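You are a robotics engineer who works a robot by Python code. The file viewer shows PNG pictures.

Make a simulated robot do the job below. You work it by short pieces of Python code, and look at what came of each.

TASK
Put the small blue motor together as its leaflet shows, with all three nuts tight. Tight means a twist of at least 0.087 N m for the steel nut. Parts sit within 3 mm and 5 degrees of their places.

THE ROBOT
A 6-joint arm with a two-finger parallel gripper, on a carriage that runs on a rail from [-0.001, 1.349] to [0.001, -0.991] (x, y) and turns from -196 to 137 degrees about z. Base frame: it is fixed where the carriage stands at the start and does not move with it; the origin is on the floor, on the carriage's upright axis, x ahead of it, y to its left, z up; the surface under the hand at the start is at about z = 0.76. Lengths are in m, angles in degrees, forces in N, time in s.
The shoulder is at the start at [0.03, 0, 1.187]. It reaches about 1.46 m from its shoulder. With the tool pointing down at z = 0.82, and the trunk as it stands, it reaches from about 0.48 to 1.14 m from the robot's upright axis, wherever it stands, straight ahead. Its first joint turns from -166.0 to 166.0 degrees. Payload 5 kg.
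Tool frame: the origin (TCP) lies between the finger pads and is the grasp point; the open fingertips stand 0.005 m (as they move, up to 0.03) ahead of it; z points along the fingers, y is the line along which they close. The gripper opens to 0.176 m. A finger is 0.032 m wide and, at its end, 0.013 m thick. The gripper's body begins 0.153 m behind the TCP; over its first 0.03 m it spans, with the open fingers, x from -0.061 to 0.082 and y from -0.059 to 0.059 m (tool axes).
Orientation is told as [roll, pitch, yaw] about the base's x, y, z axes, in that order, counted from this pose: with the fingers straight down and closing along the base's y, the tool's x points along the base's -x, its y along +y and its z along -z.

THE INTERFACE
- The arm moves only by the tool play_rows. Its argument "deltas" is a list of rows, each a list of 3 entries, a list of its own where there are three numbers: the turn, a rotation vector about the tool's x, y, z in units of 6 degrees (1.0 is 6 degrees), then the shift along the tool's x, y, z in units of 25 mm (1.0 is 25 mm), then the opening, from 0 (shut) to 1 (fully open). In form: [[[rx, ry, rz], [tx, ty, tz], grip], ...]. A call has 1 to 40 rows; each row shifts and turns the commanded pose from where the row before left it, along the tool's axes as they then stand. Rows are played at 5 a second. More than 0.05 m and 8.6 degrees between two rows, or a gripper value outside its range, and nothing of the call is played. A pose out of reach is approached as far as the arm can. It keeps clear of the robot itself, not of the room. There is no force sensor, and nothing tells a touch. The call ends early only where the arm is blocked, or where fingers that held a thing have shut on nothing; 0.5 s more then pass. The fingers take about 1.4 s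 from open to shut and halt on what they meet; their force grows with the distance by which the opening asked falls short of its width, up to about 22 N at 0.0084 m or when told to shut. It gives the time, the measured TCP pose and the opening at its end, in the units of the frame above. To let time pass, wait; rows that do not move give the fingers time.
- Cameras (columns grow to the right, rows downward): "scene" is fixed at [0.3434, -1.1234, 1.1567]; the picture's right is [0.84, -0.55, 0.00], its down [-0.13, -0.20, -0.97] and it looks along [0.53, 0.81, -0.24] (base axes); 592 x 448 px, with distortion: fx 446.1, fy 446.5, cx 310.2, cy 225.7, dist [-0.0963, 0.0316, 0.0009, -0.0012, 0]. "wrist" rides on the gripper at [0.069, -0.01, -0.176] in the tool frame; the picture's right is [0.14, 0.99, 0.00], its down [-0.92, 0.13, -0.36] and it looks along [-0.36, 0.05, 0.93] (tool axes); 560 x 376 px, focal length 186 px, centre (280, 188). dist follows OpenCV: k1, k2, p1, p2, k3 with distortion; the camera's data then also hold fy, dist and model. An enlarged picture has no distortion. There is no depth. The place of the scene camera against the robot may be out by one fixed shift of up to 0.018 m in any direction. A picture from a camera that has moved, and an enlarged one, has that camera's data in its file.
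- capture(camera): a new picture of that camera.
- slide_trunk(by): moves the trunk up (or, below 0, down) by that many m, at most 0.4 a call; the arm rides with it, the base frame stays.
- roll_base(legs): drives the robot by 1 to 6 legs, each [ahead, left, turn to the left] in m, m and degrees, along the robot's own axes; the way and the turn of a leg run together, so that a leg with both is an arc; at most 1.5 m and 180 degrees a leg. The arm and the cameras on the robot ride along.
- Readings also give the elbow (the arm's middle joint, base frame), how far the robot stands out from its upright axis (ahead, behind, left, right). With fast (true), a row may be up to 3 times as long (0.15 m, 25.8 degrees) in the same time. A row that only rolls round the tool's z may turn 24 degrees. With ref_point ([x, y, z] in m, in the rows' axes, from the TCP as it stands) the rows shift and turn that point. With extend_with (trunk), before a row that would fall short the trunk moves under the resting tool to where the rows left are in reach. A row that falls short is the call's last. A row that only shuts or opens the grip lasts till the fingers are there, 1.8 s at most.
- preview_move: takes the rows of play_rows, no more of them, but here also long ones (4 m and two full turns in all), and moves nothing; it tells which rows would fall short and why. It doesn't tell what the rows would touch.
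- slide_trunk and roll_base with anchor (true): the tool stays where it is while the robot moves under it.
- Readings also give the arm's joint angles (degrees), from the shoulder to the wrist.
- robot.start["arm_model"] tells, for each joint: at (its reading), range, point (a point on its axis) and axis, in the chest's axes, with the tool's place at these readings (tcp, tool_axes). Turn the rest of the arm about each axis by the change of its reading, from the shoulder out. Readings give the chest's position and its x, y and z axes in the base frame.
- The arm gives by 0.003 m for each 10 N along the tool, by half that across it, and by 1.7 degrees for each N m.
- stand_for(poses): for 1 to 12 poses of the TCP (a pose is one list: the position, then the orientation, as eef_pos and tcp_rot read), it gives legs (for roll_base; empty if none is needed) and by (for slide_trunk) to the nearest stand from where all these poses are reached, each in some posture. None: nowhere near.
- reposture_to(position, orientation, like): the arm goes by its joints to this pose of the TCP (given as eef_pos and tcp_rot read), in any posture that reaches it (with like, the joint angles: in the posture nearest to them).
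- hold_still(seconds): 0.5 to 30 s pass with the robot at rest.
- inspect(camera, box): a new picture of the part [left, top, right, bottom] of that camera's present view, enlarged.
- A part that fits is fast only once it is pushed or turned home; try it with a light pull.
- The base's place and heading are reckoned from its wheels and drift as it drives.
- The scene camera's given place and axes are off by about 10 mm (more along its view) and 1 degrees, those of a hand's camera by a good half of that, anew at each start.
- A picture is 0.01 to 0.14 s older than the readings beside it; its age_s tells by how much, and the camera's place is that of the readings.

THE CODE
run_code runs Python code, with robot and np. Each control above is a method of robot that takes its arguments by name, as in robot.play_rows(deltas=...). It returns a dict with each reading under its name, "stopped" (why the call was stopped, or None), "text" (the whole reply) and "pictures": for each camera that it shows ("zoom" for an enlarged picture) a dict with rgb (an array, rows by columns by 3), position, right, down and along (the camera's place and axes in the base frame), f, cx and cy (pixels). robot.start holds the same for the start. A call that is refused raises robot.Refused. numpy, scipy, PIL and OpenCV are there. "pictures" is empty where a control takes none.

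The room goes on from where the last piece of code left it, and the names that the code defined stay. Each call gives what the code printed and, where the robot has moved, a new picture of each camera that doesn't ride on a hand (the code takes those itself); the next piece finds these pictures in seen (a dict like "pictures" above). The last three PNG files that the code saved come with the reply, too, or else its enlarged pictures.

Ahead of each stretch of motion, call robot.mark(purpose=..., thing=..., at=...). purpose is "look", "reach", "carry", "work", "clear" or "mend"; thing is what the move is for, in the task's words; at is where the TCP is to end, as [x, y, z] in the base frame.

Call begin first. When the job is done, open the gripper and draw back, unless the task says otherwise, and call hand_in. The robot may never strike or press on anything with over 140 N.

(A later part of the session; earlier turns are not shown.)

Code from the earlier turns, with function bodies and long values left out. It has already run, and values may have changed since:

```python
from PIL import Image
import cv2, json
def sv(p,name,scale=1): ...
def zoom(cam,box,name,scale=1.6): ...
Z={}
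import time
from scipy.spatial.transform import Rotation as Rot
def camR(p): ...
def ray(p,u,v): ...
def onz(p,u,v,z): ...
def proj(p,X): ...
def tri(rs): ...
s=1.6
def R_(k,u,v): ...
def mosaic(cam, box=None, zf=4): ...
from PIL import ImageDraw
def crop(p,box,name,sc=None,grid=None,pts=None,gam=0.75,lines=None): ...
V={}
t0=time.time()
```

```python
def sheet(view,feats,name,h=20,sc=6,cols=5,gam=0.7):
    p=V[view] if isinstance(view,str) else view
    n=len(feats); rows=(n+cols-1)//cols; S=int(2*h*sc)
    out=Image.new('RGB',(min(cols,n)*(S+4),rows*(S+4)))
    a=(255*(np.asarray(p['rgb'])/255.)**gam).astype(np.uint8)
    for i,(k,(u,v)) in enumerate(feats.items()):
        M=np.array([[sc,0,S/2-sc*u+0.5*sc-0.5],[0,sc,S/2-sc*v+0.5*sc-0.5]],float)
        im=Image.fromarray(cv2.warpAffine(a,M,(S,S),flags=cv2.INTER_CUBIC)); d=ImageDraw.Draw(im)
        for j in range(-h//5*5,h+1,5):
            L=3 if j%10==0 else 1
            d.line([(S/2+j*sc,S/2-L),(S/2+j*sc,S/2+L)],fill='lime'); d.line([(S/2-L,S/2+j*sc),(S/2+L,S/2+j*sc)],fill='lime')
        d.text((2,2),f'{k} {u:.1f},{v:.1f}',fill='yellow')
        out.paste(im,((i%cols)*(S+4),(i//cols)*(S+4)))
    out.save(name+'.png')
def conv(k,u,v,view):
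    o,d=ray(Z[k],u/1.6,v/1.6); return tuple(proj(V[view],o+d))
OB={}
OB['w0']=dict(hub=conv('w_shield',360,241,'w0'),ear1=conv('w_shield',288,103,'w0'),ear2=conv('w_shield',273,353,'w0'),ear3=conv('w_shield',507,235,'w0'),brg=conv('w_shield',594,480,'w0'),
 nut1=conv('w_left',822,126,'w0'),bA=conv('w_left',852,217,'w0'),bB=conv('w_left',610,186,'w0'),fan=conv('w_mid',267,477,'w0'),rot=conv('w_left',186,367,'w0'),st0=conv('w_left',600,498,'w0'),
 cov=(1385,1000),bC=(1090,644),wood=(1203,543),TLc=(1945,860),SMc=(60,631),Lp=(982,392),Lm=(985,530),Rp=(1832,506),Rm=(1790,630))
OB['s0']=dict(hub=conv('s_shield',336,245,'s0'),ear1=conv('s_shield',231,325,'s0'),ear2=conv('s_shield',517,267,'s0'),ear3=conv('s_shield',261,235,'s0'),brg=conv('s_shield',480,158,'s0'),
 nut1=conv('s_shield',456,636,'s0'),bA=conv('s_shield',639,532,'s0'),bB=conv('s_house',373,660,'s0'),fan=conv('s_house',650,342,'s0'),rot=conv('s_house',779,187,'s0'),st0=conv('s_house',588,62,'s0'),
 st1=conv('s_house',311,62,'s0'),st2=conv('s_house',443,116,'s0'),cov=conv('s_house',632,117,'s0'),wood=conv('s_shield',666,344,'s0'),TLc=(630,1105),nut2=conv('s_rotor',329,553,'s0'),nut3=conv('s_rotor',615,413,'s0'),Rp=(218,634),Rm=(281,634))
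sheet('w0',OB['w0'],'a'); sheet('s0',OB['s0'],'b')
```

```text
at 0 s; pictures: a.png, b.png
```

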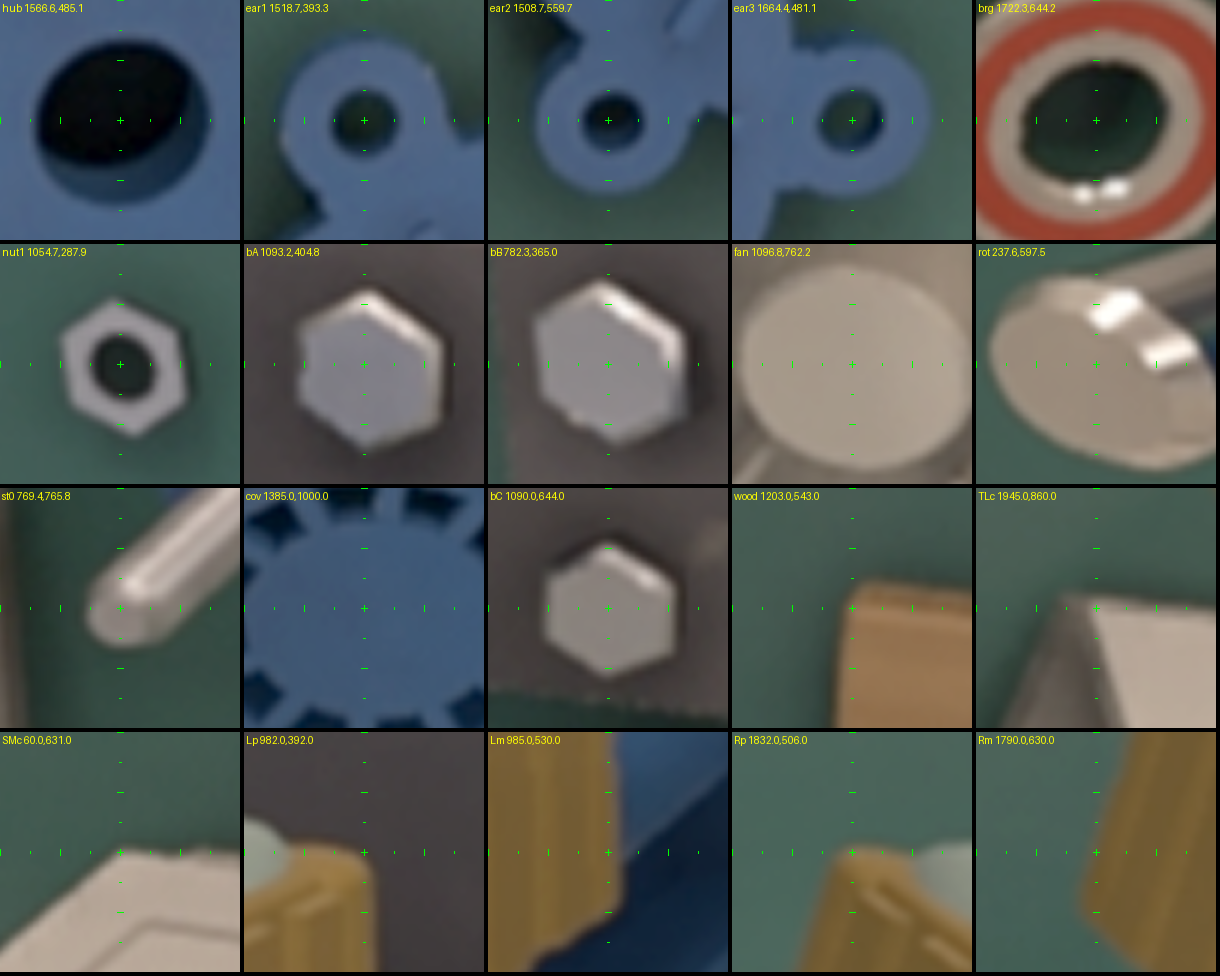

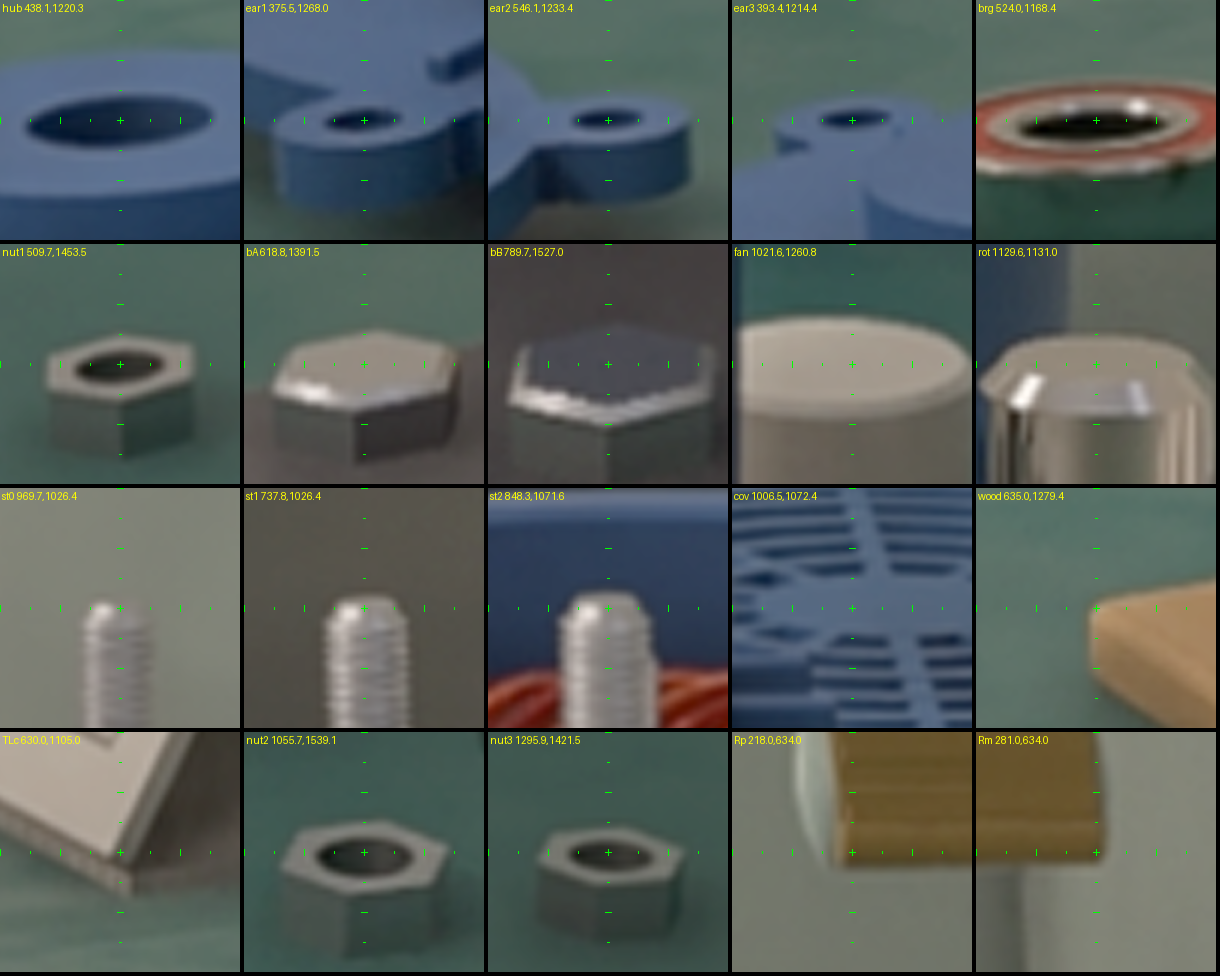

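```python
def adj(view,**kw):
    for k,d in kw.items():
        if d is None: OB[view].pop(k,None)
        else: OB[view][k]=(OB[view][k][0]+d[0],OB[view][k][1]+d[1])
adj('w0',hub=(.3,.5),ear1=(0,.4),ear2=(.7,.3),ear3=(-.3,.2),brg=(-.2,.6),nut1=(.6,.5),bA=(.2,1.8),bB=(-1,.8),fan=(.7,.6),rot=(-1.7,3.5),st0=(-1.3,2.7),cov=(1,1.8),bC=(0,1.2),wood=(0,0),TLc=(-.8,-.5),Lp=(1.5,0),Lm=(2.5,9),Rp=(-2.5,-.5),Rm=(-3,10.5))
adj('s0',hub=(-.3,.2),ear1=(-.5,0),ear2=(-.1,-.3),ear3=(.2,-.3),brg=(-.5,.3),nut1=(0,.4),bA=(.4,-.2),bB=(.6,.2),fan=(-3.3,-.7),rot=(.2,-1),st0=(-.4,-.8),st1=(.2,-.8),st2=(-.5,-1.4),cov=(3.5,-.5),wood=(0,.3),TLc=(-1.5,1),nut2=(0,.7),nut3=(.5,.7),Rp=(-2,2.5),Rm=(1.5,2))
from scipy.optimize import least_squares
def rv(v): return Rot.from_rotvec(v).as_matrix()
R0=np.diag([-1.,1,-1])
def toolR(rpy): return Rot.from_euler('xyz',rpy,degrees=True).as_matrix()@R0
def orth(M):
    U,_,Vt=np.linalg.svd(M); return U@Vt
Rt=toolR(robot.start['tcp_rot'])
RM0=orth(Rt.T@camR(V['w0'])); TM0=Rt.T@(V['w0']['position']-robot.start['eef_pos']); print(RM0.T,TM0)
RS0=orth(camR(V['s0'])); TS0=V['s0']['position'].copy()
# poses: stop index -> list of (pos,R,sigma_pos,sigma_rot)
PM={0:[(np.array(robot.start['eef_pos']),Rt,0.0007,0.002)]}
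def stop_of(view): return int(''.join(c for c in view[1:] if c.isdigit()))
TOOLPTS={'Lp':(0.015,-0.088,0.005),'Lm':(-0.015,-0.088,0.005),'Rp':(0.015,0.088,0.005),'Rm':(-0.015,0.088,0.005)}
SIG={'TLc':2,'wood':1.5,'rot':1.2,'cov':1.2,'fan':1.2,'Lp':2,'Lm':2,'Rp':2,'Rm':2,'SMc':2}
LEVEL=[['nut1','nut2','nut3'],['bA','bB','bC','bD'],['ear1','ear2','ear3'],['st0','st1','st2']]
P={}; CAL={}
def BA(verbose=True,tablez=(0.765,0.004)):
    stops=sorted(PM); cnt={}
    for v in OB:
        for k in OB[v]: cnt.setdefault(k,[]).append(v)
    names=[k for k in cnt if k not in TOOLPTS and len(set(('s' if v[0]=='s' else v) for v in cnt[k]))>=2]
    X0=[P[k] if k in P else tri([ray(V[v],*OB[v][k]) for v in cnt[k]])[0] for k in names]
    x0=np.r_[np.zeros(15+6*len(stops)),np.ravel(X0)]
    def un(x):
        c=dict(RM=RM0@rv(x[0:3]),TM=TM0+x[3:6],RS=RS0@rv(x[6:9]),TS=TS0+x[9:12],fd=x[12:15],pose={})
        for i,s_ in enumerate(stops):
            c['pose'][s_]=(PM[s_][0][0]+x[15+6*i:18+6*i],rv(x[18+6*i:21+6*i])@PM[s_][0][1])
        return c,dict(zip(names,x[15+6*len(stops):].reshape(-1,3)))
    def res(x,det=False):
        c,pts=un(x); r=[x[0:3]/0.008,x[3:6]/0.005,x[6:9]/0.015,x[9:12]/0.012,x[12:15]/[0.002,0.0005,0.001]]; D={}
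        for s_ in stops:
            t,R=c['pose'][s_]
            for (tm,Rm,sp,sr) in PM[s_]:
                E=R@Rm.T; r+=[(t-tm)/sp,np.array([E[2,1]-E[1,2],E[0,2]-E[2,0],E[1,0]-E[0,1]])/2/sr]
        for v in OB:
            t,R=c['pose'][stop_of(v)]; p=V[v]
            C,RC=(t+R@c['TM'],R@c['RM']) if v[0]=='w' else (c['TS'],c['RS'])
            for k,uv in OB[v].items():
                if k in TOOLPTS:
                    q=np.array(TOOLPTS[k]); X=t+R@(q+np.sign(q)*c['fd'])
                elif k in pts: X=pts[k]
                else: continue
                q=(X-C)@RC; e=np.array([p['cx']+p['f']*q[0]/q[2]-uv[0],p['cy']+p['f']*q[1]/q[2]-uv[1]]); D[v,k]=e; r.append(e/SIG.get(k,0.6))
        for L in LEVEL:
            zs=np.array([pts[k][2] for k in L if k in pts])
            if len(zs)>1: r.append((zs-zs.mean())/0.0001)
        if tablez: r.append([(pts['nut1'][2]-tablez[0])/tablez[1]])
        return D if det else np.concatenate(r)
    so=least_squares(res,x0,x_scale=0.001,loss='soft_l1',f_scale=2)
    c,pts=un(so.x); CAL.update(c); P.update(pts)
    cov=np.linalg.pinv(so.jac.T@so.jac); sd=np.sqrt(np.diag(cov))
    if verbose:
        print('cost',so.cost,'wrist',np.degrees(so.x[:3]),c['TM'],'sd',np.degrees(sd[:3]),sd[3:6]); print('scene',np.degrees(so.x[6:9]),so.x[9:12],sd[9:12],'fd',so.x[12:15])
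        for k,s_ in zip(names,sd[15+6*len(stops):].reshape(-1,3)): print(k,pts[k],s_)
        for i,s_ in enumerate(stops): print('stop',s_,so.x[15+6*i:18+6*i],np.degrees(so.x[18+6*i:21+6*i]))
        print({k:np.round(e,1).tolist() for k,e in res(so.x,True).items() if np.linalg.norm(e)>1.5})
BA()
```

```text
[[ 0.1362  0.9907 -0.0012]
 [-0.9232  0.1265 -0.3629]
 [-0.3593  0.0505  0.9318]] [ 0.0681 -0.0089 -0.1744]
cost 53.18616790424008 wrist [ 0.0502 -0.3995 -0.0815] [ 0.0673 -0.0091 -0.1802] sd [0.2665 0.2303 0.1266] [0.001  0.001  0.0014]
scene [-0.6856 -0.0363 -0.6252] [ 0.0107  0.0049 -0.0115] [0.0039 0.0067 0.003 ] fd [ 0.001  -0.      0.0001]
hub [0.7193 0.0555 0.7825] [0.0018 0.0015 0.0023]
ear1 [0.6732 0.0203 0.7726] [0.0017 0.0014 0.0023]
ear2 [0.7727 0.0331 0.7726] [0.002  0.0015 0.0023]
ear3 [0.7118 0.1126 0.7726] [0.0018 0.0017 0.0023]
brg [0.8113 0.174  0.7706] [0.0021 0.0022 0.0025]
nut1 [ 0.6527 -0.2391  0.764 ] [0.0018 0.0018 0.0024]
bA [ 0.7135 -0.2147  0.7724] [0.0019 0.0017 0.0024]
bB [ 0.714  -0.3865  0.7724] [0.0021 0.0026 0.0024]
fan [ 0.9362 -0.2016  0.7938] [0.0026 0.002  0.0027]
rot [ 0.7922 -0.5011  0.9488] [0.0021 0.0033 0.002 ]
st0 [ 0.8476 -0.3004  0.9438] [0.002 0.002 0.002]
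cov [ 1.0571 -0.0019  0.8389] [0.003  0.0021 0.0028]
wood [ 0.7543 -0.1444  0.7995] [0.0026 0.0017 0.0024]
TLc [0.9691 0.3876 0.7449] [0.0036 0.0047 0.0036]
stop 0 [-0.     -0.      0.0001] [-0.0194  0.0028 -0.0177]
{('w0', 'wood'): [1.2, -35.9], ('s0', 'wood'): [4.4, -1.3]}
at 0 s; pictures: none, as the robot has not moved
```

```python
OB['w0'].pop('wood'); OB['s0'].pop('wood'); P.pop('wood')
CMD=dict(p=np.array([0.6396,-0.0478,1.1048]),R=toolR([0,0,0]),g=1.0)
GW=0.176
LOG=[]
def rows_for(poses,start=None):
    c=start or CMD; p,R=c['p'].copy(),c['R'].copy(); rows=[]
    for (q,Q,g) in poses:
        t=R.T@(q-p); r=Rot.from_matrix(R.T@Q).as_rotvec(degrees=True)
        rows.append([(r/6).tolist(),(t/0.025).tolist(),float(np.clip(g,0,1))]); p,R=q,Q
    return rows
def yaw_of(R): return Rot.from_matrix(R@R0.T).as_euler('xyz',degrees=True)
def path(wps,v=0.035,w=7.5,n=None,ease=True,rnd=0.03):
    # wps: list of (pos, rpy or yaw or None, gap in m or None); corners rounded, speed eased
    K=[np.r_[CMD['p'],CMD.get('rpy',yaw_of(CMD['R'])),CMD['g']]]
    for q,o,g in wps:
        k=K[-1].copy()
        if q is not None: k[:3]=q
        if o is not None: k[3:6]=[0,0,o] if np.isscalar(o) else o
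        if g is not None: k[6]=g/GW
        K.append(k)
    K=np.array(K); d=np.maximum.reduce([np.linalg.norm(np.diff(K[:,:3],axis=0),axis=1)/v,np.linalg.norm(np.diff(K[:,3:6],axis=0),axis=1)/w,np.full(len(K)-1,1e-3)])
    S=np.r_[0,np.cumsum(d)]; T=S[-1]
    def at(s_): return np.array([np.interp(s_,S,K[:,j]) for j in range(7)])
    def at2(s_):
        for i in range(1,len(K)-1):
            h=min(rnd/v,d[i-1]/2,d[i]/2)
            if abs(s_-S[i])<h:
                u=(s_-S[i]+h)/(2*h); return (1-u)**2*at(S[i]-h)+2*u*(1-u)*K[i]+u*u*at(S[i]+h)
        return at(s_)
    if n is None:
        n=1
        while True:
            sp=np.minimum(1,np.minimum(np.arange(n)+1,n-np.arange(n))/3) if ease else np.ones(n)
            if sp.sum()>=T: break
            n+=1
    else: sp=np.minimum(1,np.minimum(np.arange(n)+1,n-np.arange(n))/3) if ease else np.ones(n)
    return [at2(s_) for s_ in np.cumsum(sp)/sp.sum()*T]
def play(ks,quiet=False):
    global last
    for i in range(0,len(ks),40):
        kk=ks[i:i+40]; poses=[(k[:3].copy(),toolR(k[3:6]),k[6]) for k in kk]
        last=robot.play_rows(deltas=rows_for(poses))
        CMD.update(p=poses[-1][0],R=poses[-1][1],g=poses[-1][2],rpy=kk[-1][3:6].copy())
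        LOG.append((dict(CMD),{k:v for k,v in last.items() if k!='pictures'}))
        if not quiet or last['stopped']: print('t',last['t'],'cmd',CMD['p'],CMD['rpy'],'err mm',np.round((np.array(last['eef_pos'])-CMD['p'])*1000,1),'rot',last['tcp_rot'],'gap',last['finger_gap'],'stopped',last['stopped'])
        if last['stopped']: print(last['text']); break
    return last
def go(*wps,**kw): return play(path(list(wps),**kw))
ks=path([([0.775,-0.28,1.06],35,0.05)])
print(robot.preview_move(deltas=rows_for([(k[:3],toolR(k[3:6]),k[6]) for k in ks]))['text'])
robot.mark(purpose='reach',thing='rotor',at=[0.792,-0.501,0.955])
r=play(ks); print(r['text']); print(r['pictures'].keys())
for i in range(2):
    c=robot.capture(camera='wrist'); p=c['pictures']['wrist']; print({k:v for k,v in p.items() if k!='rgb'})
sv(p,'a',2)
```

```text
every row is in reach
t 2.5 cmd [ 0.775 -0.28   1.06 ] [ 0.  0. 35.] err mm [ 0.9 -1.  -0.8] rot [0.0, -0.1, 35.0] gap 0.0496 stopped None
t: 2.5
eef_pos: [0.7759, -0.281, 1.0592]
tcp_rot: [0.0, -0.1, 35.0]
finger_gap: 0.0496
joint angles: [20.7, 36.6, 0.0, 96.5, 0.3, 46.8, -55.9]
elbow: [0.4272, -0.1482, 1.6808]
joints allow a turn about the tool's z of: [220.0, -110.0]
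trunk travel left (down, up): [-0.154, 0.196]
robot x, y, heading: [0.0003, 0.001, -0.1]
stands out: [0.845, 0.247, 1.579, 1.221]
chest position: [0.001, -0.0013, 1.187]
chest axes: [[1.0, 0.0001, -0.0001], [-0.0001, 1.0, 0.0], [0.0001, 0.0, 1.0]]
dict_keys([])
{'position': array([ 0.7239, -0.3291,  1.235 ]), 'right': array([-0.6807,  0.7325,  0.0017]), 'down': array([0.6816, 0.6326, 0.3678]), 'along': array([ 0.2684,  0.2515, -0.9299]), 'f': 185.9, 'cx': 280.0, 'cy': 188.0, 'age_s': 0.041}
{'position': array([ 0.7239, -0.3291,  1.235 ]), 'right': array([-0.6807,  0.7325,  0.0017]), 'down': array([0.6816, 0.6326, 0.3678]), 'along': array([ 0.2684,  0.2515, -0.9299]), 'f': 185.9, 'cx': 280.0, 'cy': 188.0, 'age_s': 0.041}
at 2 s; pictures: scene, a.png
```

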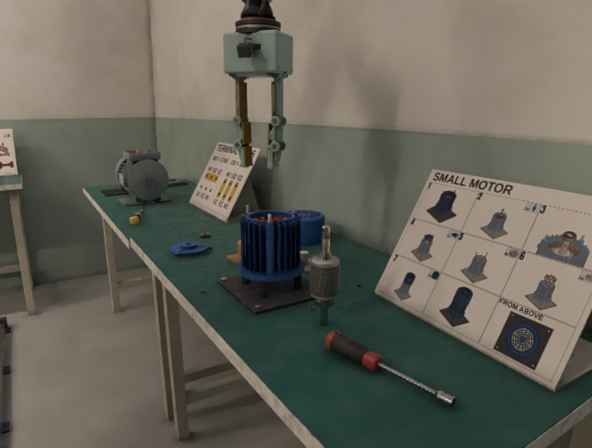

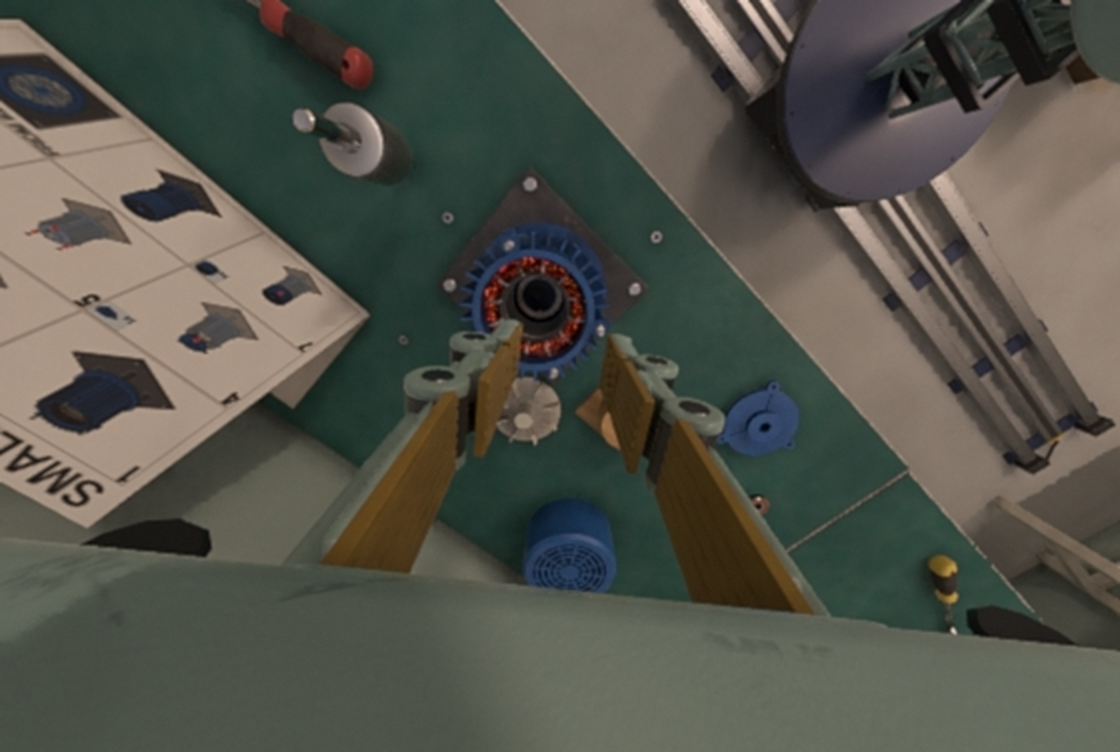

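```python
def cam_of(view):
    p=dict(V[view])
    if view[0]=='w':
        s_=stop_of(view); t,R=CAL['pose'][s_] if s_ in CAL['pose'] else mean_pose(s_)
        C,RC=t+R@CAL['TM'],R@CAL['RM']
    else: C,RC=CAL['TS'],CAL['RS']
    p.update(position=C,right=RC[:,0],down=RC[:,1],along=RC[:,2]); return p
def mean_pose(s_):
    M=PM[s_]; w=np.array([1/m[2]**2 for m in M]); wr=np.array([1/m[3]**2 for m in M])
    return (w@np.array([m[0] for m in M]))/w.sum(), Rot.from_matrix([m[1] for m in M]).mean(wr).as_matrix()
NS=[0]
def newstop(wbox=None,sbox=None,zf=5):
    NS[0]+=1; n=NS[0]
    if wbox is not None: p=V[f'w{n}']=mosaic('wrist',wbox,zf)
    else: p=robot.capture(camera='wrist')['pictures']['wrist']
    if sbox is not None: V[f's{n}']=mosaic('scene',sbox,zf)
    Rc=orth(camR(p))@RM0.T; tc=np.array(p['position'])-Rc@TM0
    PM[n]=[(np.array(last['eef_pos']),toolR(last['tcp_rot']),0.0007,0.002),(tc,Rc,0.0007,0.002),(CMD['p'].copy(),CMD['R'].copy(),0.001,0.004)]
    print('stop',n,'cmd',CMD['p'],'read',last['eef_pos'],last['tcp_rot'],'via cam',tc,yaw_of(Rc))
    return n
newstop([110,20,440,310],[200,10,320,180])
c=cam_of('w1')
OB['w1']={k:tuple(proj(c,P[k])) for k in ['hub','ear1','ear2','ear3','nut1','bA','bB','fan','rot','cov']}
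def n2m(view,u,v,sc=2): p=V[view]; k=p['f']/186; return ((u/sc-280)*k+p['cx'],(v/sc-188)*k+p['cy'])
OB['w1'].update(st2=n2m('w1',510,246),st1=n2m('w1',601,329),bC=n2m('w1',554,373),bD=n2m('w1',450,286),nut2=n2m('w1',448,217),nut3=n2m('w1',404,340))
sheet('w1',OB['w1'],'a'); crop(V['w1'],[500,280,1150,1050],'b',grid=100); crop(V['s1'],[0,0,600,850],'c',grid=100)
```

```text
stop 1 cmd [ 0.775 -0.28   1.06 ] read [0.7759, -0.281, 1.0592] [0.0, -0.1, 35.0] via cam [ 0.7752 -0.282   1.061 ] [ 0.0693 -0.2974 35.0713]
at 2 s; pictures: a.png, b.png, c.png
```

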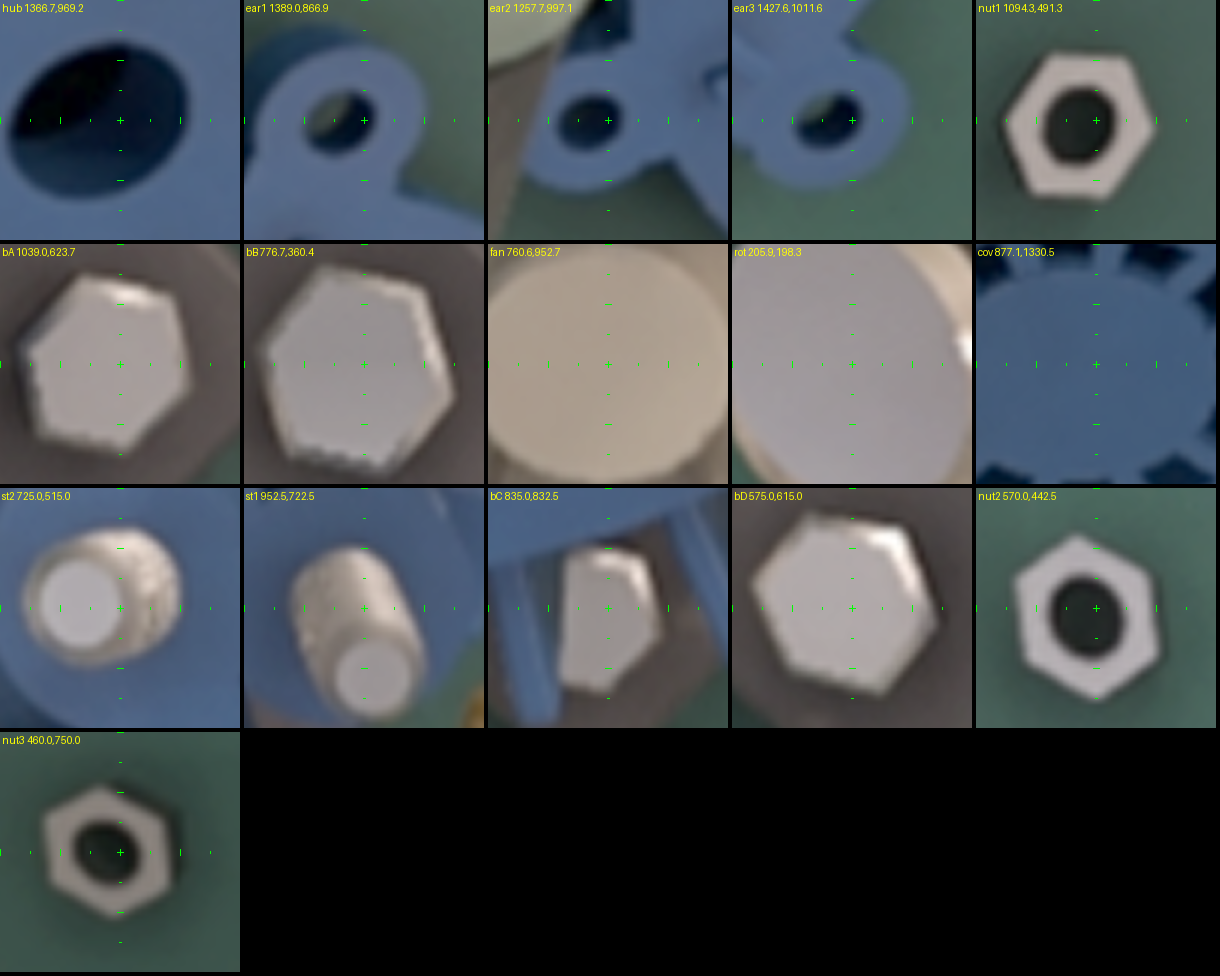

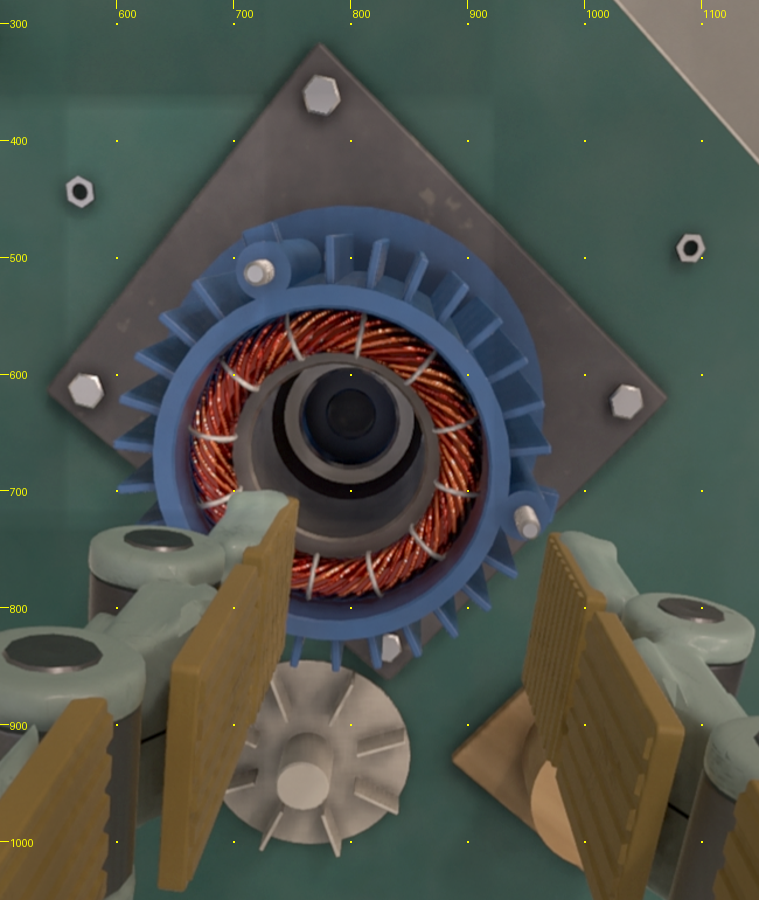

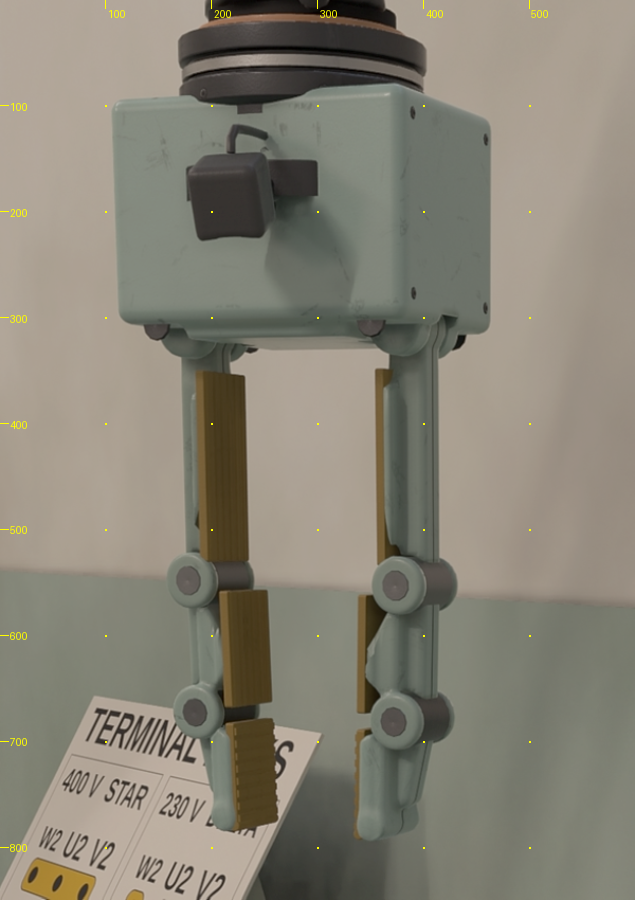

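```python
adj('w1',hub=(-3.6,0),ear1=(-3.7,.4),ear2=(-3.1,.6),ear3=(-3.9,.1),nut1=(-2.7,.9),bA=(-2.1,-.2),bB=(-1.3,.6),fan=(-1,-.8),rot=(-1.5,.5),cov=(-2.8,1.9),st2=(-6.8,-.7),st1=(1.4,11.6),bC=(-2.3,2.4),bD=(-1.9,-.2),nut2=(-1.5,1.5),nut3=(-2.4,.1))
OB['w0']['bC']=OB['w0']['bC']; SIG['bC']=1.2
PM[1][1]=PM[1][1][:2]+(0.0015,0.004)
BA(tablez=(0.765,0.006))
sheet('w1',{k:OB['w1'][k] for k in['fan','rot','cov','hub']},'a',h=35,sc=4)
crop(V['w1'],[600,470,1000,870],'b',grid=50,gam=0.5)
crop(V['s0'],[1020,1100,1240,1650],'c',grid=50)
```

```text
cost 10.028463623866841 wrist [-0.0104 -0.2339 -0.0657] [ 0.0676 -0.0098 -0.1805] sd [0.1329 0.1114 0.109 ] [0.0006 0.0005 0.0013]
scene [-0.6786  0.0266 -0.666 ] [ 0.0094  0.0047 -0.0117] [0.0028 0.0032 0.0022] fd [0.001  0.0002 0.0001]
hub [0.7198 0.0563 0.7817] [0.0009 0.0011 0.0017]
ear1 [0.6737 0.0211 0.7717] [0.0008 0.001  0.0017]
ear2 [0.7734 0.034  0.7717] [0.0009 0.001  0.0017]
ear3 [0.7124 0.1137 0.7717] [0.001  0.0012 0.0017]
brg [0.8123 0.1754 0.7697] [0.0012 0.0015 0.0018]
nut1 [ 0.653  -0.2387  0.7633] [0.0008 0.0008 0.0017]
bA [ 0.7137 -0.2144  0.7718] [0.0007 0.0007 0.0017]
bB [ 0.7142 -0.3861  0.7718] [0.0009 0.001  0.0017]
fan [ 0.9364 -0.2013  0.7934] [0.0012 0.001  0.0018]
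rot [ 0.7924 -0.5007  0.9484] [0.001  0.0012 0.0015]
st0 [ 0.8478 -0.3003  0.9436] [0.0008 0.0008 0.0014]
cov [ 1.0585 -0.0011  0.8386] [0.0016 0.0014 0.0018]
bC [ 0.8654 -0.2132  0.7718] [0.0011 0.0009 0.0017]
TLc [0.9712 0.3906 0.7436] [0.0027 0.0036 0.0028]
st1 [ 0.7608 -0.2499  0.9436] [0.0006 0.0006 0.0014]
st2 [ 0.7611 -0.3502  0.9436] [0.0007 0.0007 0.0014]
nut2 [ 0.8067 -0.4357  0.7633] [0.001  0.0011 0.0017]
nut3 [ 0.9678 -0.3893  0.7633] [0.0013 0.0012 0.0017]
stop 0 [ 0.     -0.0001 -0.    ] [-0.0532 -0.0012 -0.0497]
stop 1 [-0.0004  0.0002  0.0005] [0.0383 0.0082 0.0346]
{('s0', 'cov'): [1.1, -1.1]}
at 2 s; pictures: a.png, b.png, c.png
```

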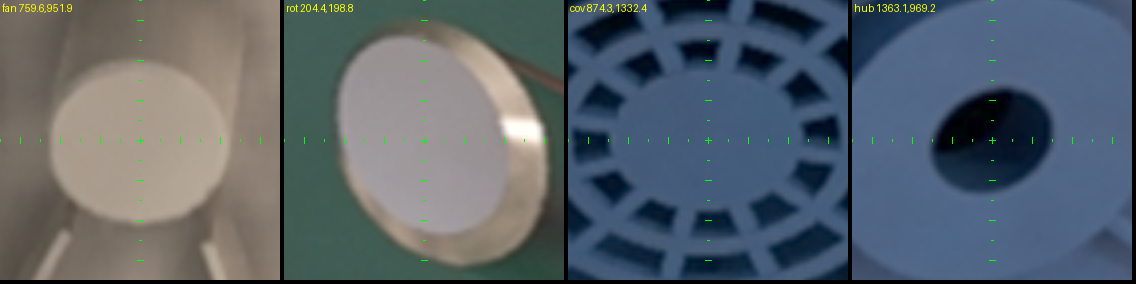

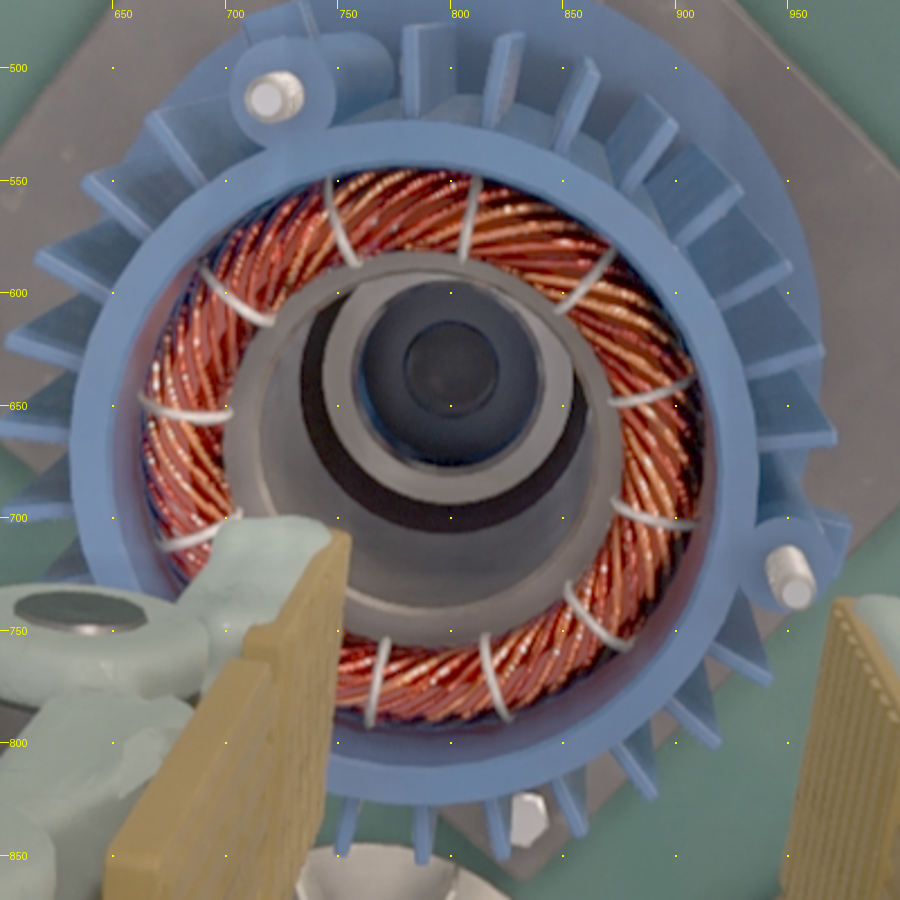

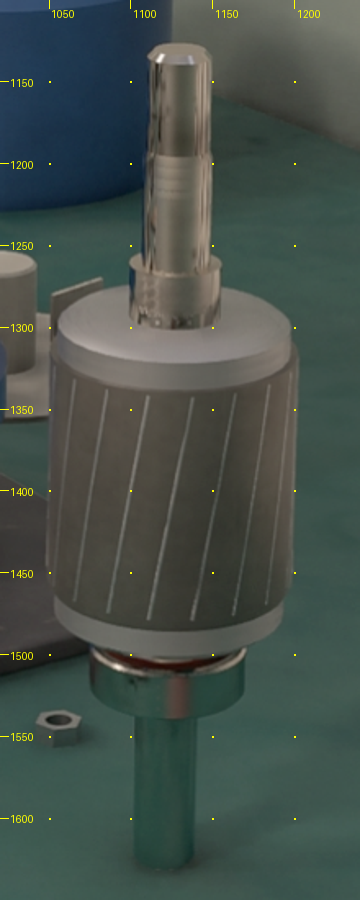

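```python
H=np.mean([P[k] for k in('st0','st1','st2')],0)[:2]; print(H)
def circ(c,r,z,n=120):
    a=np.linspace(0,2*np.pi,n,endpoint=False); return np.c_[c[0]+r*np.cos(a),c[1]+r*np.sin(a),np.full(n,z)]
def rz_sil(cam,ax,u,v):
    # closest approach of the ray to a vertical axis: signed radius and height
    o,d=ray(cam,u,v); t=((np.array(ax[:2])-o[:2])@d[:2])/(d[:2]@d[:2]); X=o+t*d; n=np.array([d[1],-d[0]])/np.linalg.norm(d[:2])
    return round(float((X[:2]-ax[:2])@n),4),round(float(X[2]),4)
def z_front(cam,ax,r,u,v,far=False):
    o,d=ray(cam,u,v); e=o[:2]-ax[:2]; a=d[:2]@d[:2]; b=2*e@d[:2]; c=e@e-r*r; t=(-b+(1 if far else -1)*np.sqrt(max(0,b*b-4*a*c)))/2/a; return round(float(o[2]+t*d[2]),4)
cs=cam_of('s0'); ax=P['rot']; k=360/220
def q(u,v): return (1020+u/k,1100+v/k)
for nm,a,b in [('top',(147,60),(210,60)),('seat',(143,160),(213,160)),('collar',(130,264),(221,264)),('core',(49,460),(297,460)),('brg',(90,680),(245,680)),('low',(134,800),(196,800))]:
    print(nm,rz_sil(cs,ax,*q(*a)),rz_sil(cs,ax,*q(*b)))
for nm,r_,a in [('seat top',.0075,(178,156)),('collar top',.0095,(176,273)),('ring top',.025,(175,363)),('core top',.0265,(174,390)),('core bot',.0265,(170,632)),('ring bot',.025,(169,653)),('brg top',.0175,(168,674)),('brg bot',.0175,(167,717)),('foot',.007,(164,872))]:
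    print(nm,z_front(cs,ax,r_,*q(*a)))
def fitcirc(cam,uv,ax):
    def f(x):
        X=np.array([onz(cam,u,v,x[0]) for u,v in uv]); return np.linalg.norm(X[:,:2]-ax[:2],axis=1)-x[1]
    s_=least_squares(f,[0.9,0.03]); return s_.x,s_.fun*1000
cw=cam_of('w1'); 
def q(u,v): return (600+u/2.25,470+v/2.25)
for nm,uv in dict(rim_out=[(70,450),(758,465),(420,120),(410,804)],rim_in=[(110,450),(720,465),(420,166),(410,767)],funnel=[(222,440),(624,450),(425,251),(420,646)],seat_out=[(322,375),(574,385),(448,503)],seat_in=[(357,372),(543,378),(450,468),(452,281)],hole=[(404,367),(498,370),(452,321),(451,416)]).items():
    print(nm,fitcirc(cw,[q(*a) for a in uv],H))
crop(V['s1'],[150,620,450,820],'a',grid=20)
crop(V['w1'],[660,680,1060,980],'b',grid=20)
crop(V['s0'],[670,1000,1050,1250],'c',grid=20)
```

```text
[ 0.7899 -0.3001]
top (-0.0069, 0.946) (0.0066, 0.9462)
seat (-0.0074, 0.9236) (0.0077, 0.9239)
collar (-0.0098, 0.9) (0.01, 0.9004)
core (-0.0269, 0.8544) (0.0277, 0.8559)
brg (-0.0172, 0.8018) (0.0176, 0.8029)
low (-0.0068, 0.7726) (0.0073, 0.773)
seat top 0.9268
collar top 0.9012
ring top 0.8862
core top 0.8807
core bot 0.8254
ring bot 0.8198
brg top 0.8115
brg bot 0.8013
foot 0.7585
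rim_out (array([0.9266, 0.0519]), array([-0.1984,  0.1306, -0.017 ,  0.0848]))
rim_in (array([0.9262, 0.0459]), array([-0.1062,  0.4483, -0.2719, -0.0702]))
funnel (array([0.9058, 0.032 ]), array([ 0.0914,  0.3616, -0.2797, -0.1733]))
seat_out (array([0.83  , 0.0245]), array([-0.1064,  0.0553,  0.0511]))
seat_in (array([0.8269, 0.0181]), array([-0.2485,  0.3305,  0.0498, -0.1318]))
hole (array([1.2401, 0.0701]), array([0., 0., 0., 0.]))
at 2 s; pictures: a.png, b.png, c.png
```

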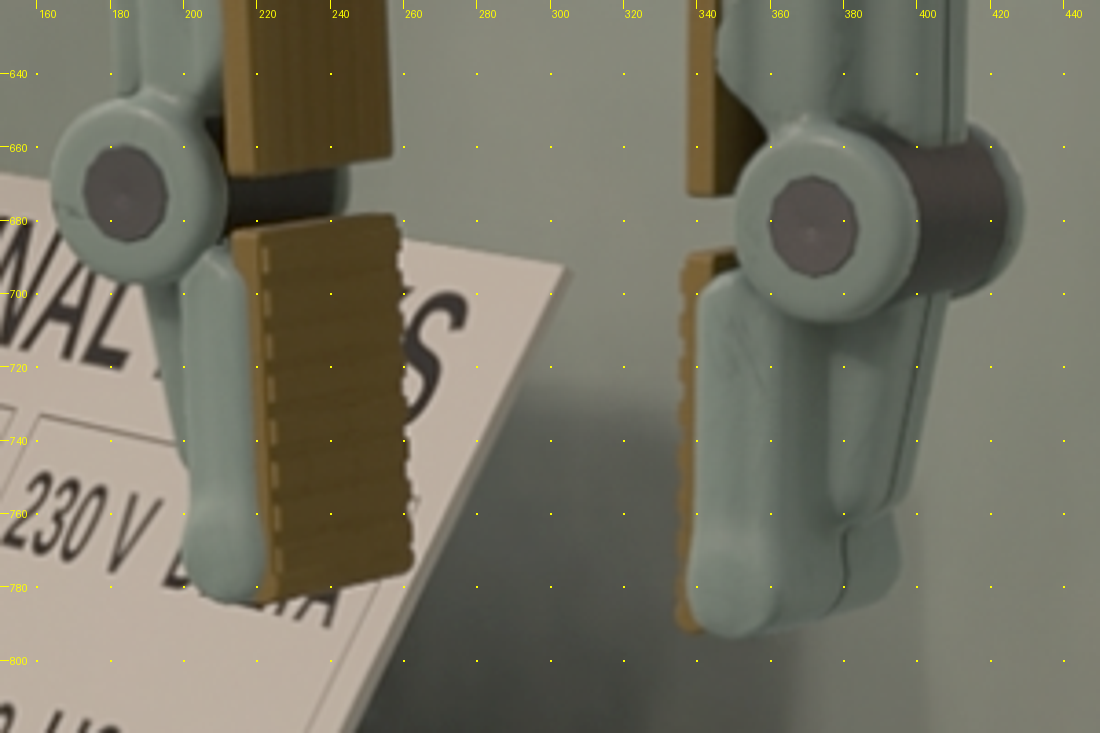

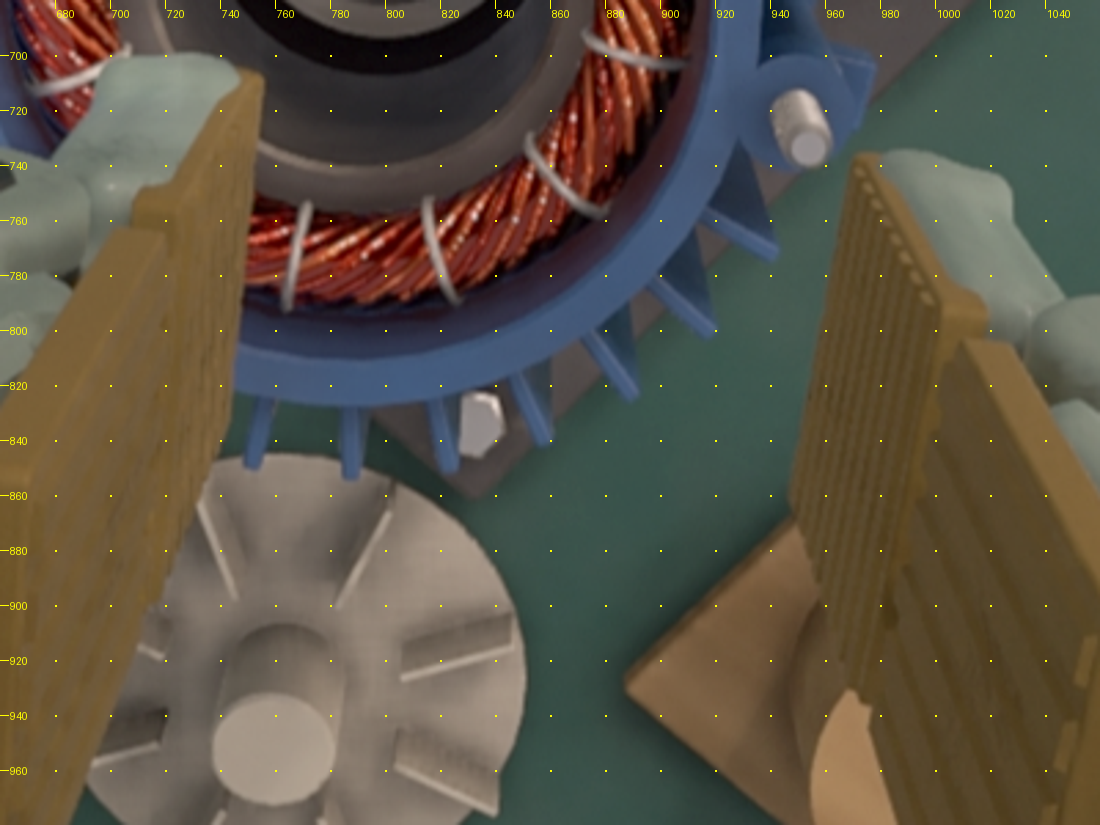

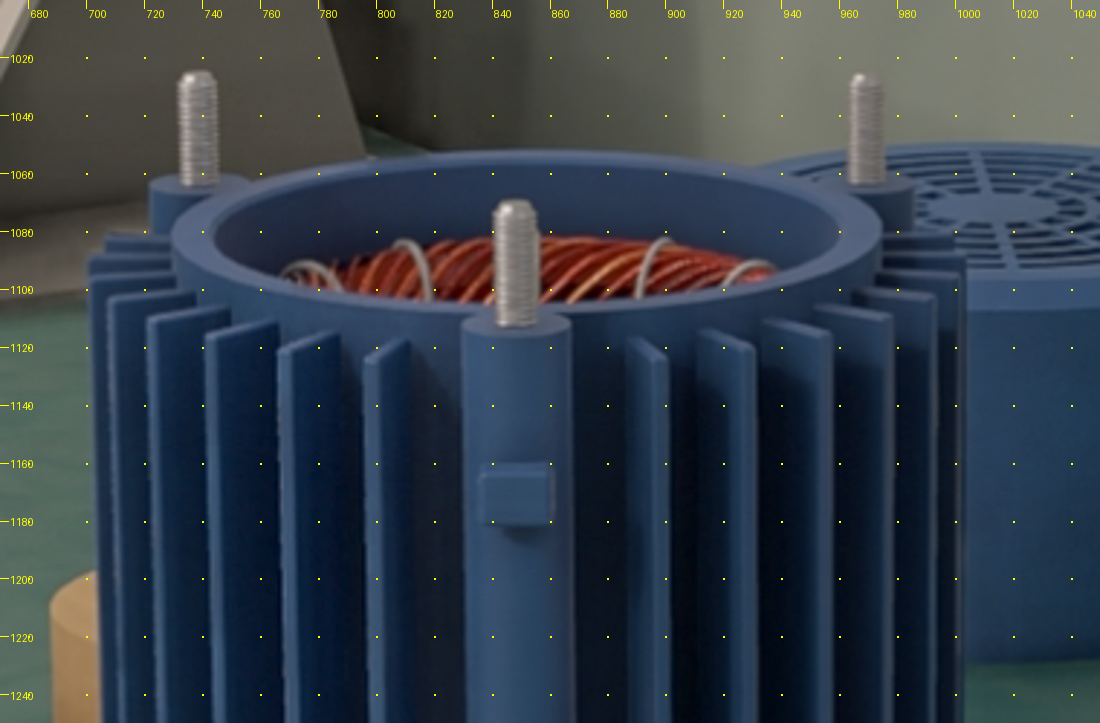

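```python
def intool(X,s_):
    t,R=CAL['pose'][s_] if s_ in CAL['pose'] else mean_pose(s_); return R.T@(X-t)
cs1=cam_of('s1'); cw1=cam_of('w1')
for a,b in [((225.5,784.5),(970,735)),((334,792.5),(756,706)),((263,775),(947,866))]:
    X,e=tri([ray(cs1,*a),ray(cw1,*b)]); print(intool(X,1),e)
for a,b in [((223,682),(1003,791)),((336,689),(725,752))]:
    X,e=tri([ray(cs1,*a),ray(cw1,*b)]); print('pad top',intool(X,1),e)
sheet('w1',{'hR':(1091,802),'hL':(636,741)},'a',h=45,sc=5)
sheet('s1',{'hR':(184,672.5),'hL':(372,681.5)},'b',h=25,sc=8)
```

```text
[0.016  0.0249 0.0303] [np.float64(9.171180159194755e-05), np.float64(9.171180159173903e-05)]
[ 0.0159 -0.0253  0.0307] [np.float64(8.526094607611812e-06), np.float64(8.526094607791044e-06)]
[-0.0172  0.0254  0.03  ] [np.float64(0.00023786311781405752), np.float64(0.000237863117814308)]
pad top [ 0.016   0.0257 -0.0117] [np.float64(0.000595091449383619), np.float64(0.000595091449383628)]
pad top [ 0.0165 -0.0271 -0.0111] [np.float64(5.761398356789404e-06), np.float64(5.761398356640844e-06)]
at 2 s; pictures: a.png, b.png
```

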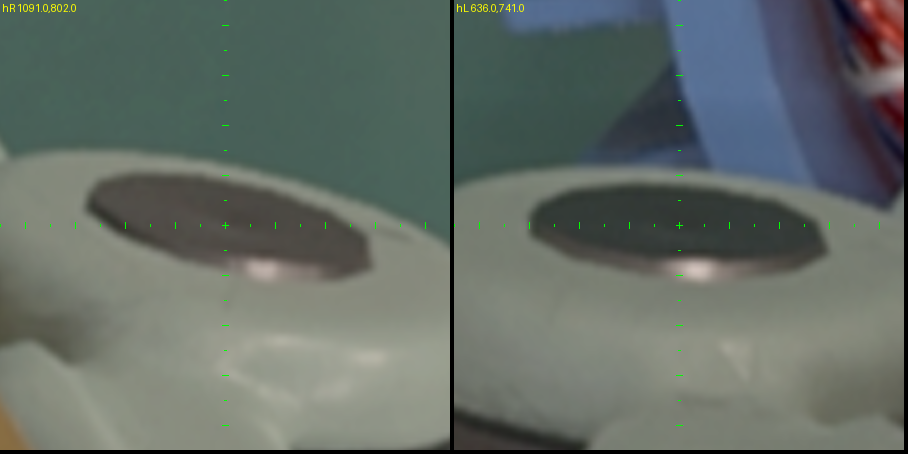

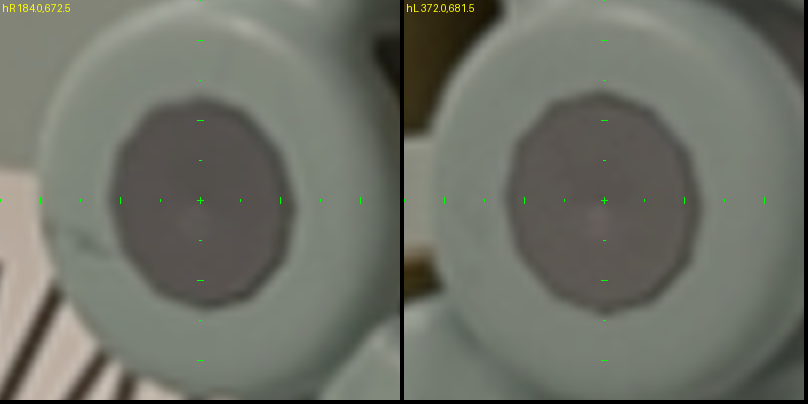

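```python
RP=P['rot'].copy()
robot.mark(purpose='reach',thing='rotor',at=[RP[0],RP[1],0.937])
go(([RP[0],RP[1],1.02],60,0.045),([RP[0],RP[1],0.937],60,0.036))
n=newstop([170,60,400,310],[265,150,385,335])
crop(V['w2'],[0,0,1150,1250],'a',grid=100); crop(V['s2'],[0,0,600,925],'b',grid=100)
```

```text
t 5.2 cmd [ 0.7924 -0.5007  0.937 ] [ 0.  0. 60.] err mm [-0.4 -0.5  0.3] rot [0.1, -0.1, 60.0] gap 0.0366 stopped None
stop 2 cmd [ 0.7924 -0.5007  0.937 ] read [0.792, -0.5012, 0.9373] [0.1, -0.1, 60.0] via cam [ 0.792  -0.5024  0.9385] [ 0.0592  0.0059 60.1079]
at 5 s; pictures: scene, a.png, b.png
```

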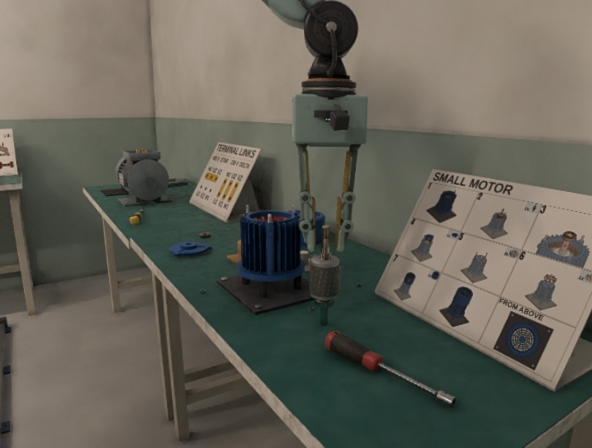

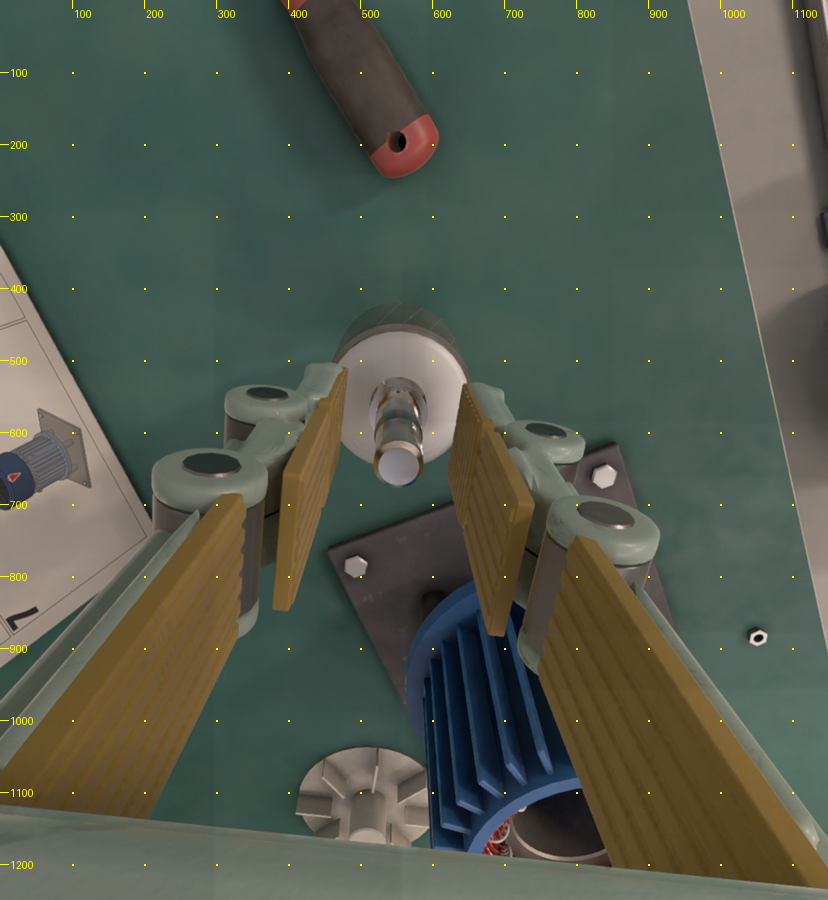

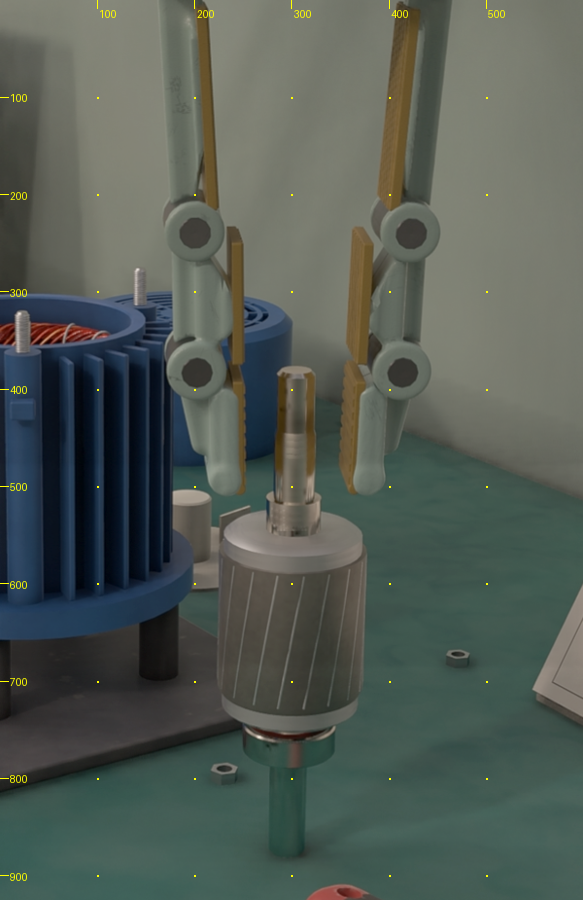

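```python
c=cam_of('w2')
PM[2][1]=PM[2][1][:2]+(0.0015,0.004)
P['bD']=onz(cam_of('w1'),*OB['w1']['bD'],P['bA'][2])
OB['w2']={k:tuple(proj(c,P[k])) for k in ['rot','bB','bD','nut1']}
sheet('w2',OB['w2'],'a',h=35,sc=4)
sheet('w2',dict(hR=(757,597),hL=(370,546),tR=(644,531),tL=(483,509)),'b',h=35,sc=4)
sheet('s2',dict(hR=(202,382),hL=(413,381),tR=(252,508),tL=(362,509)),'c',h=20,sc=7)
```

```text
at 5 s; pictures: a.png, b.png, c.png
```

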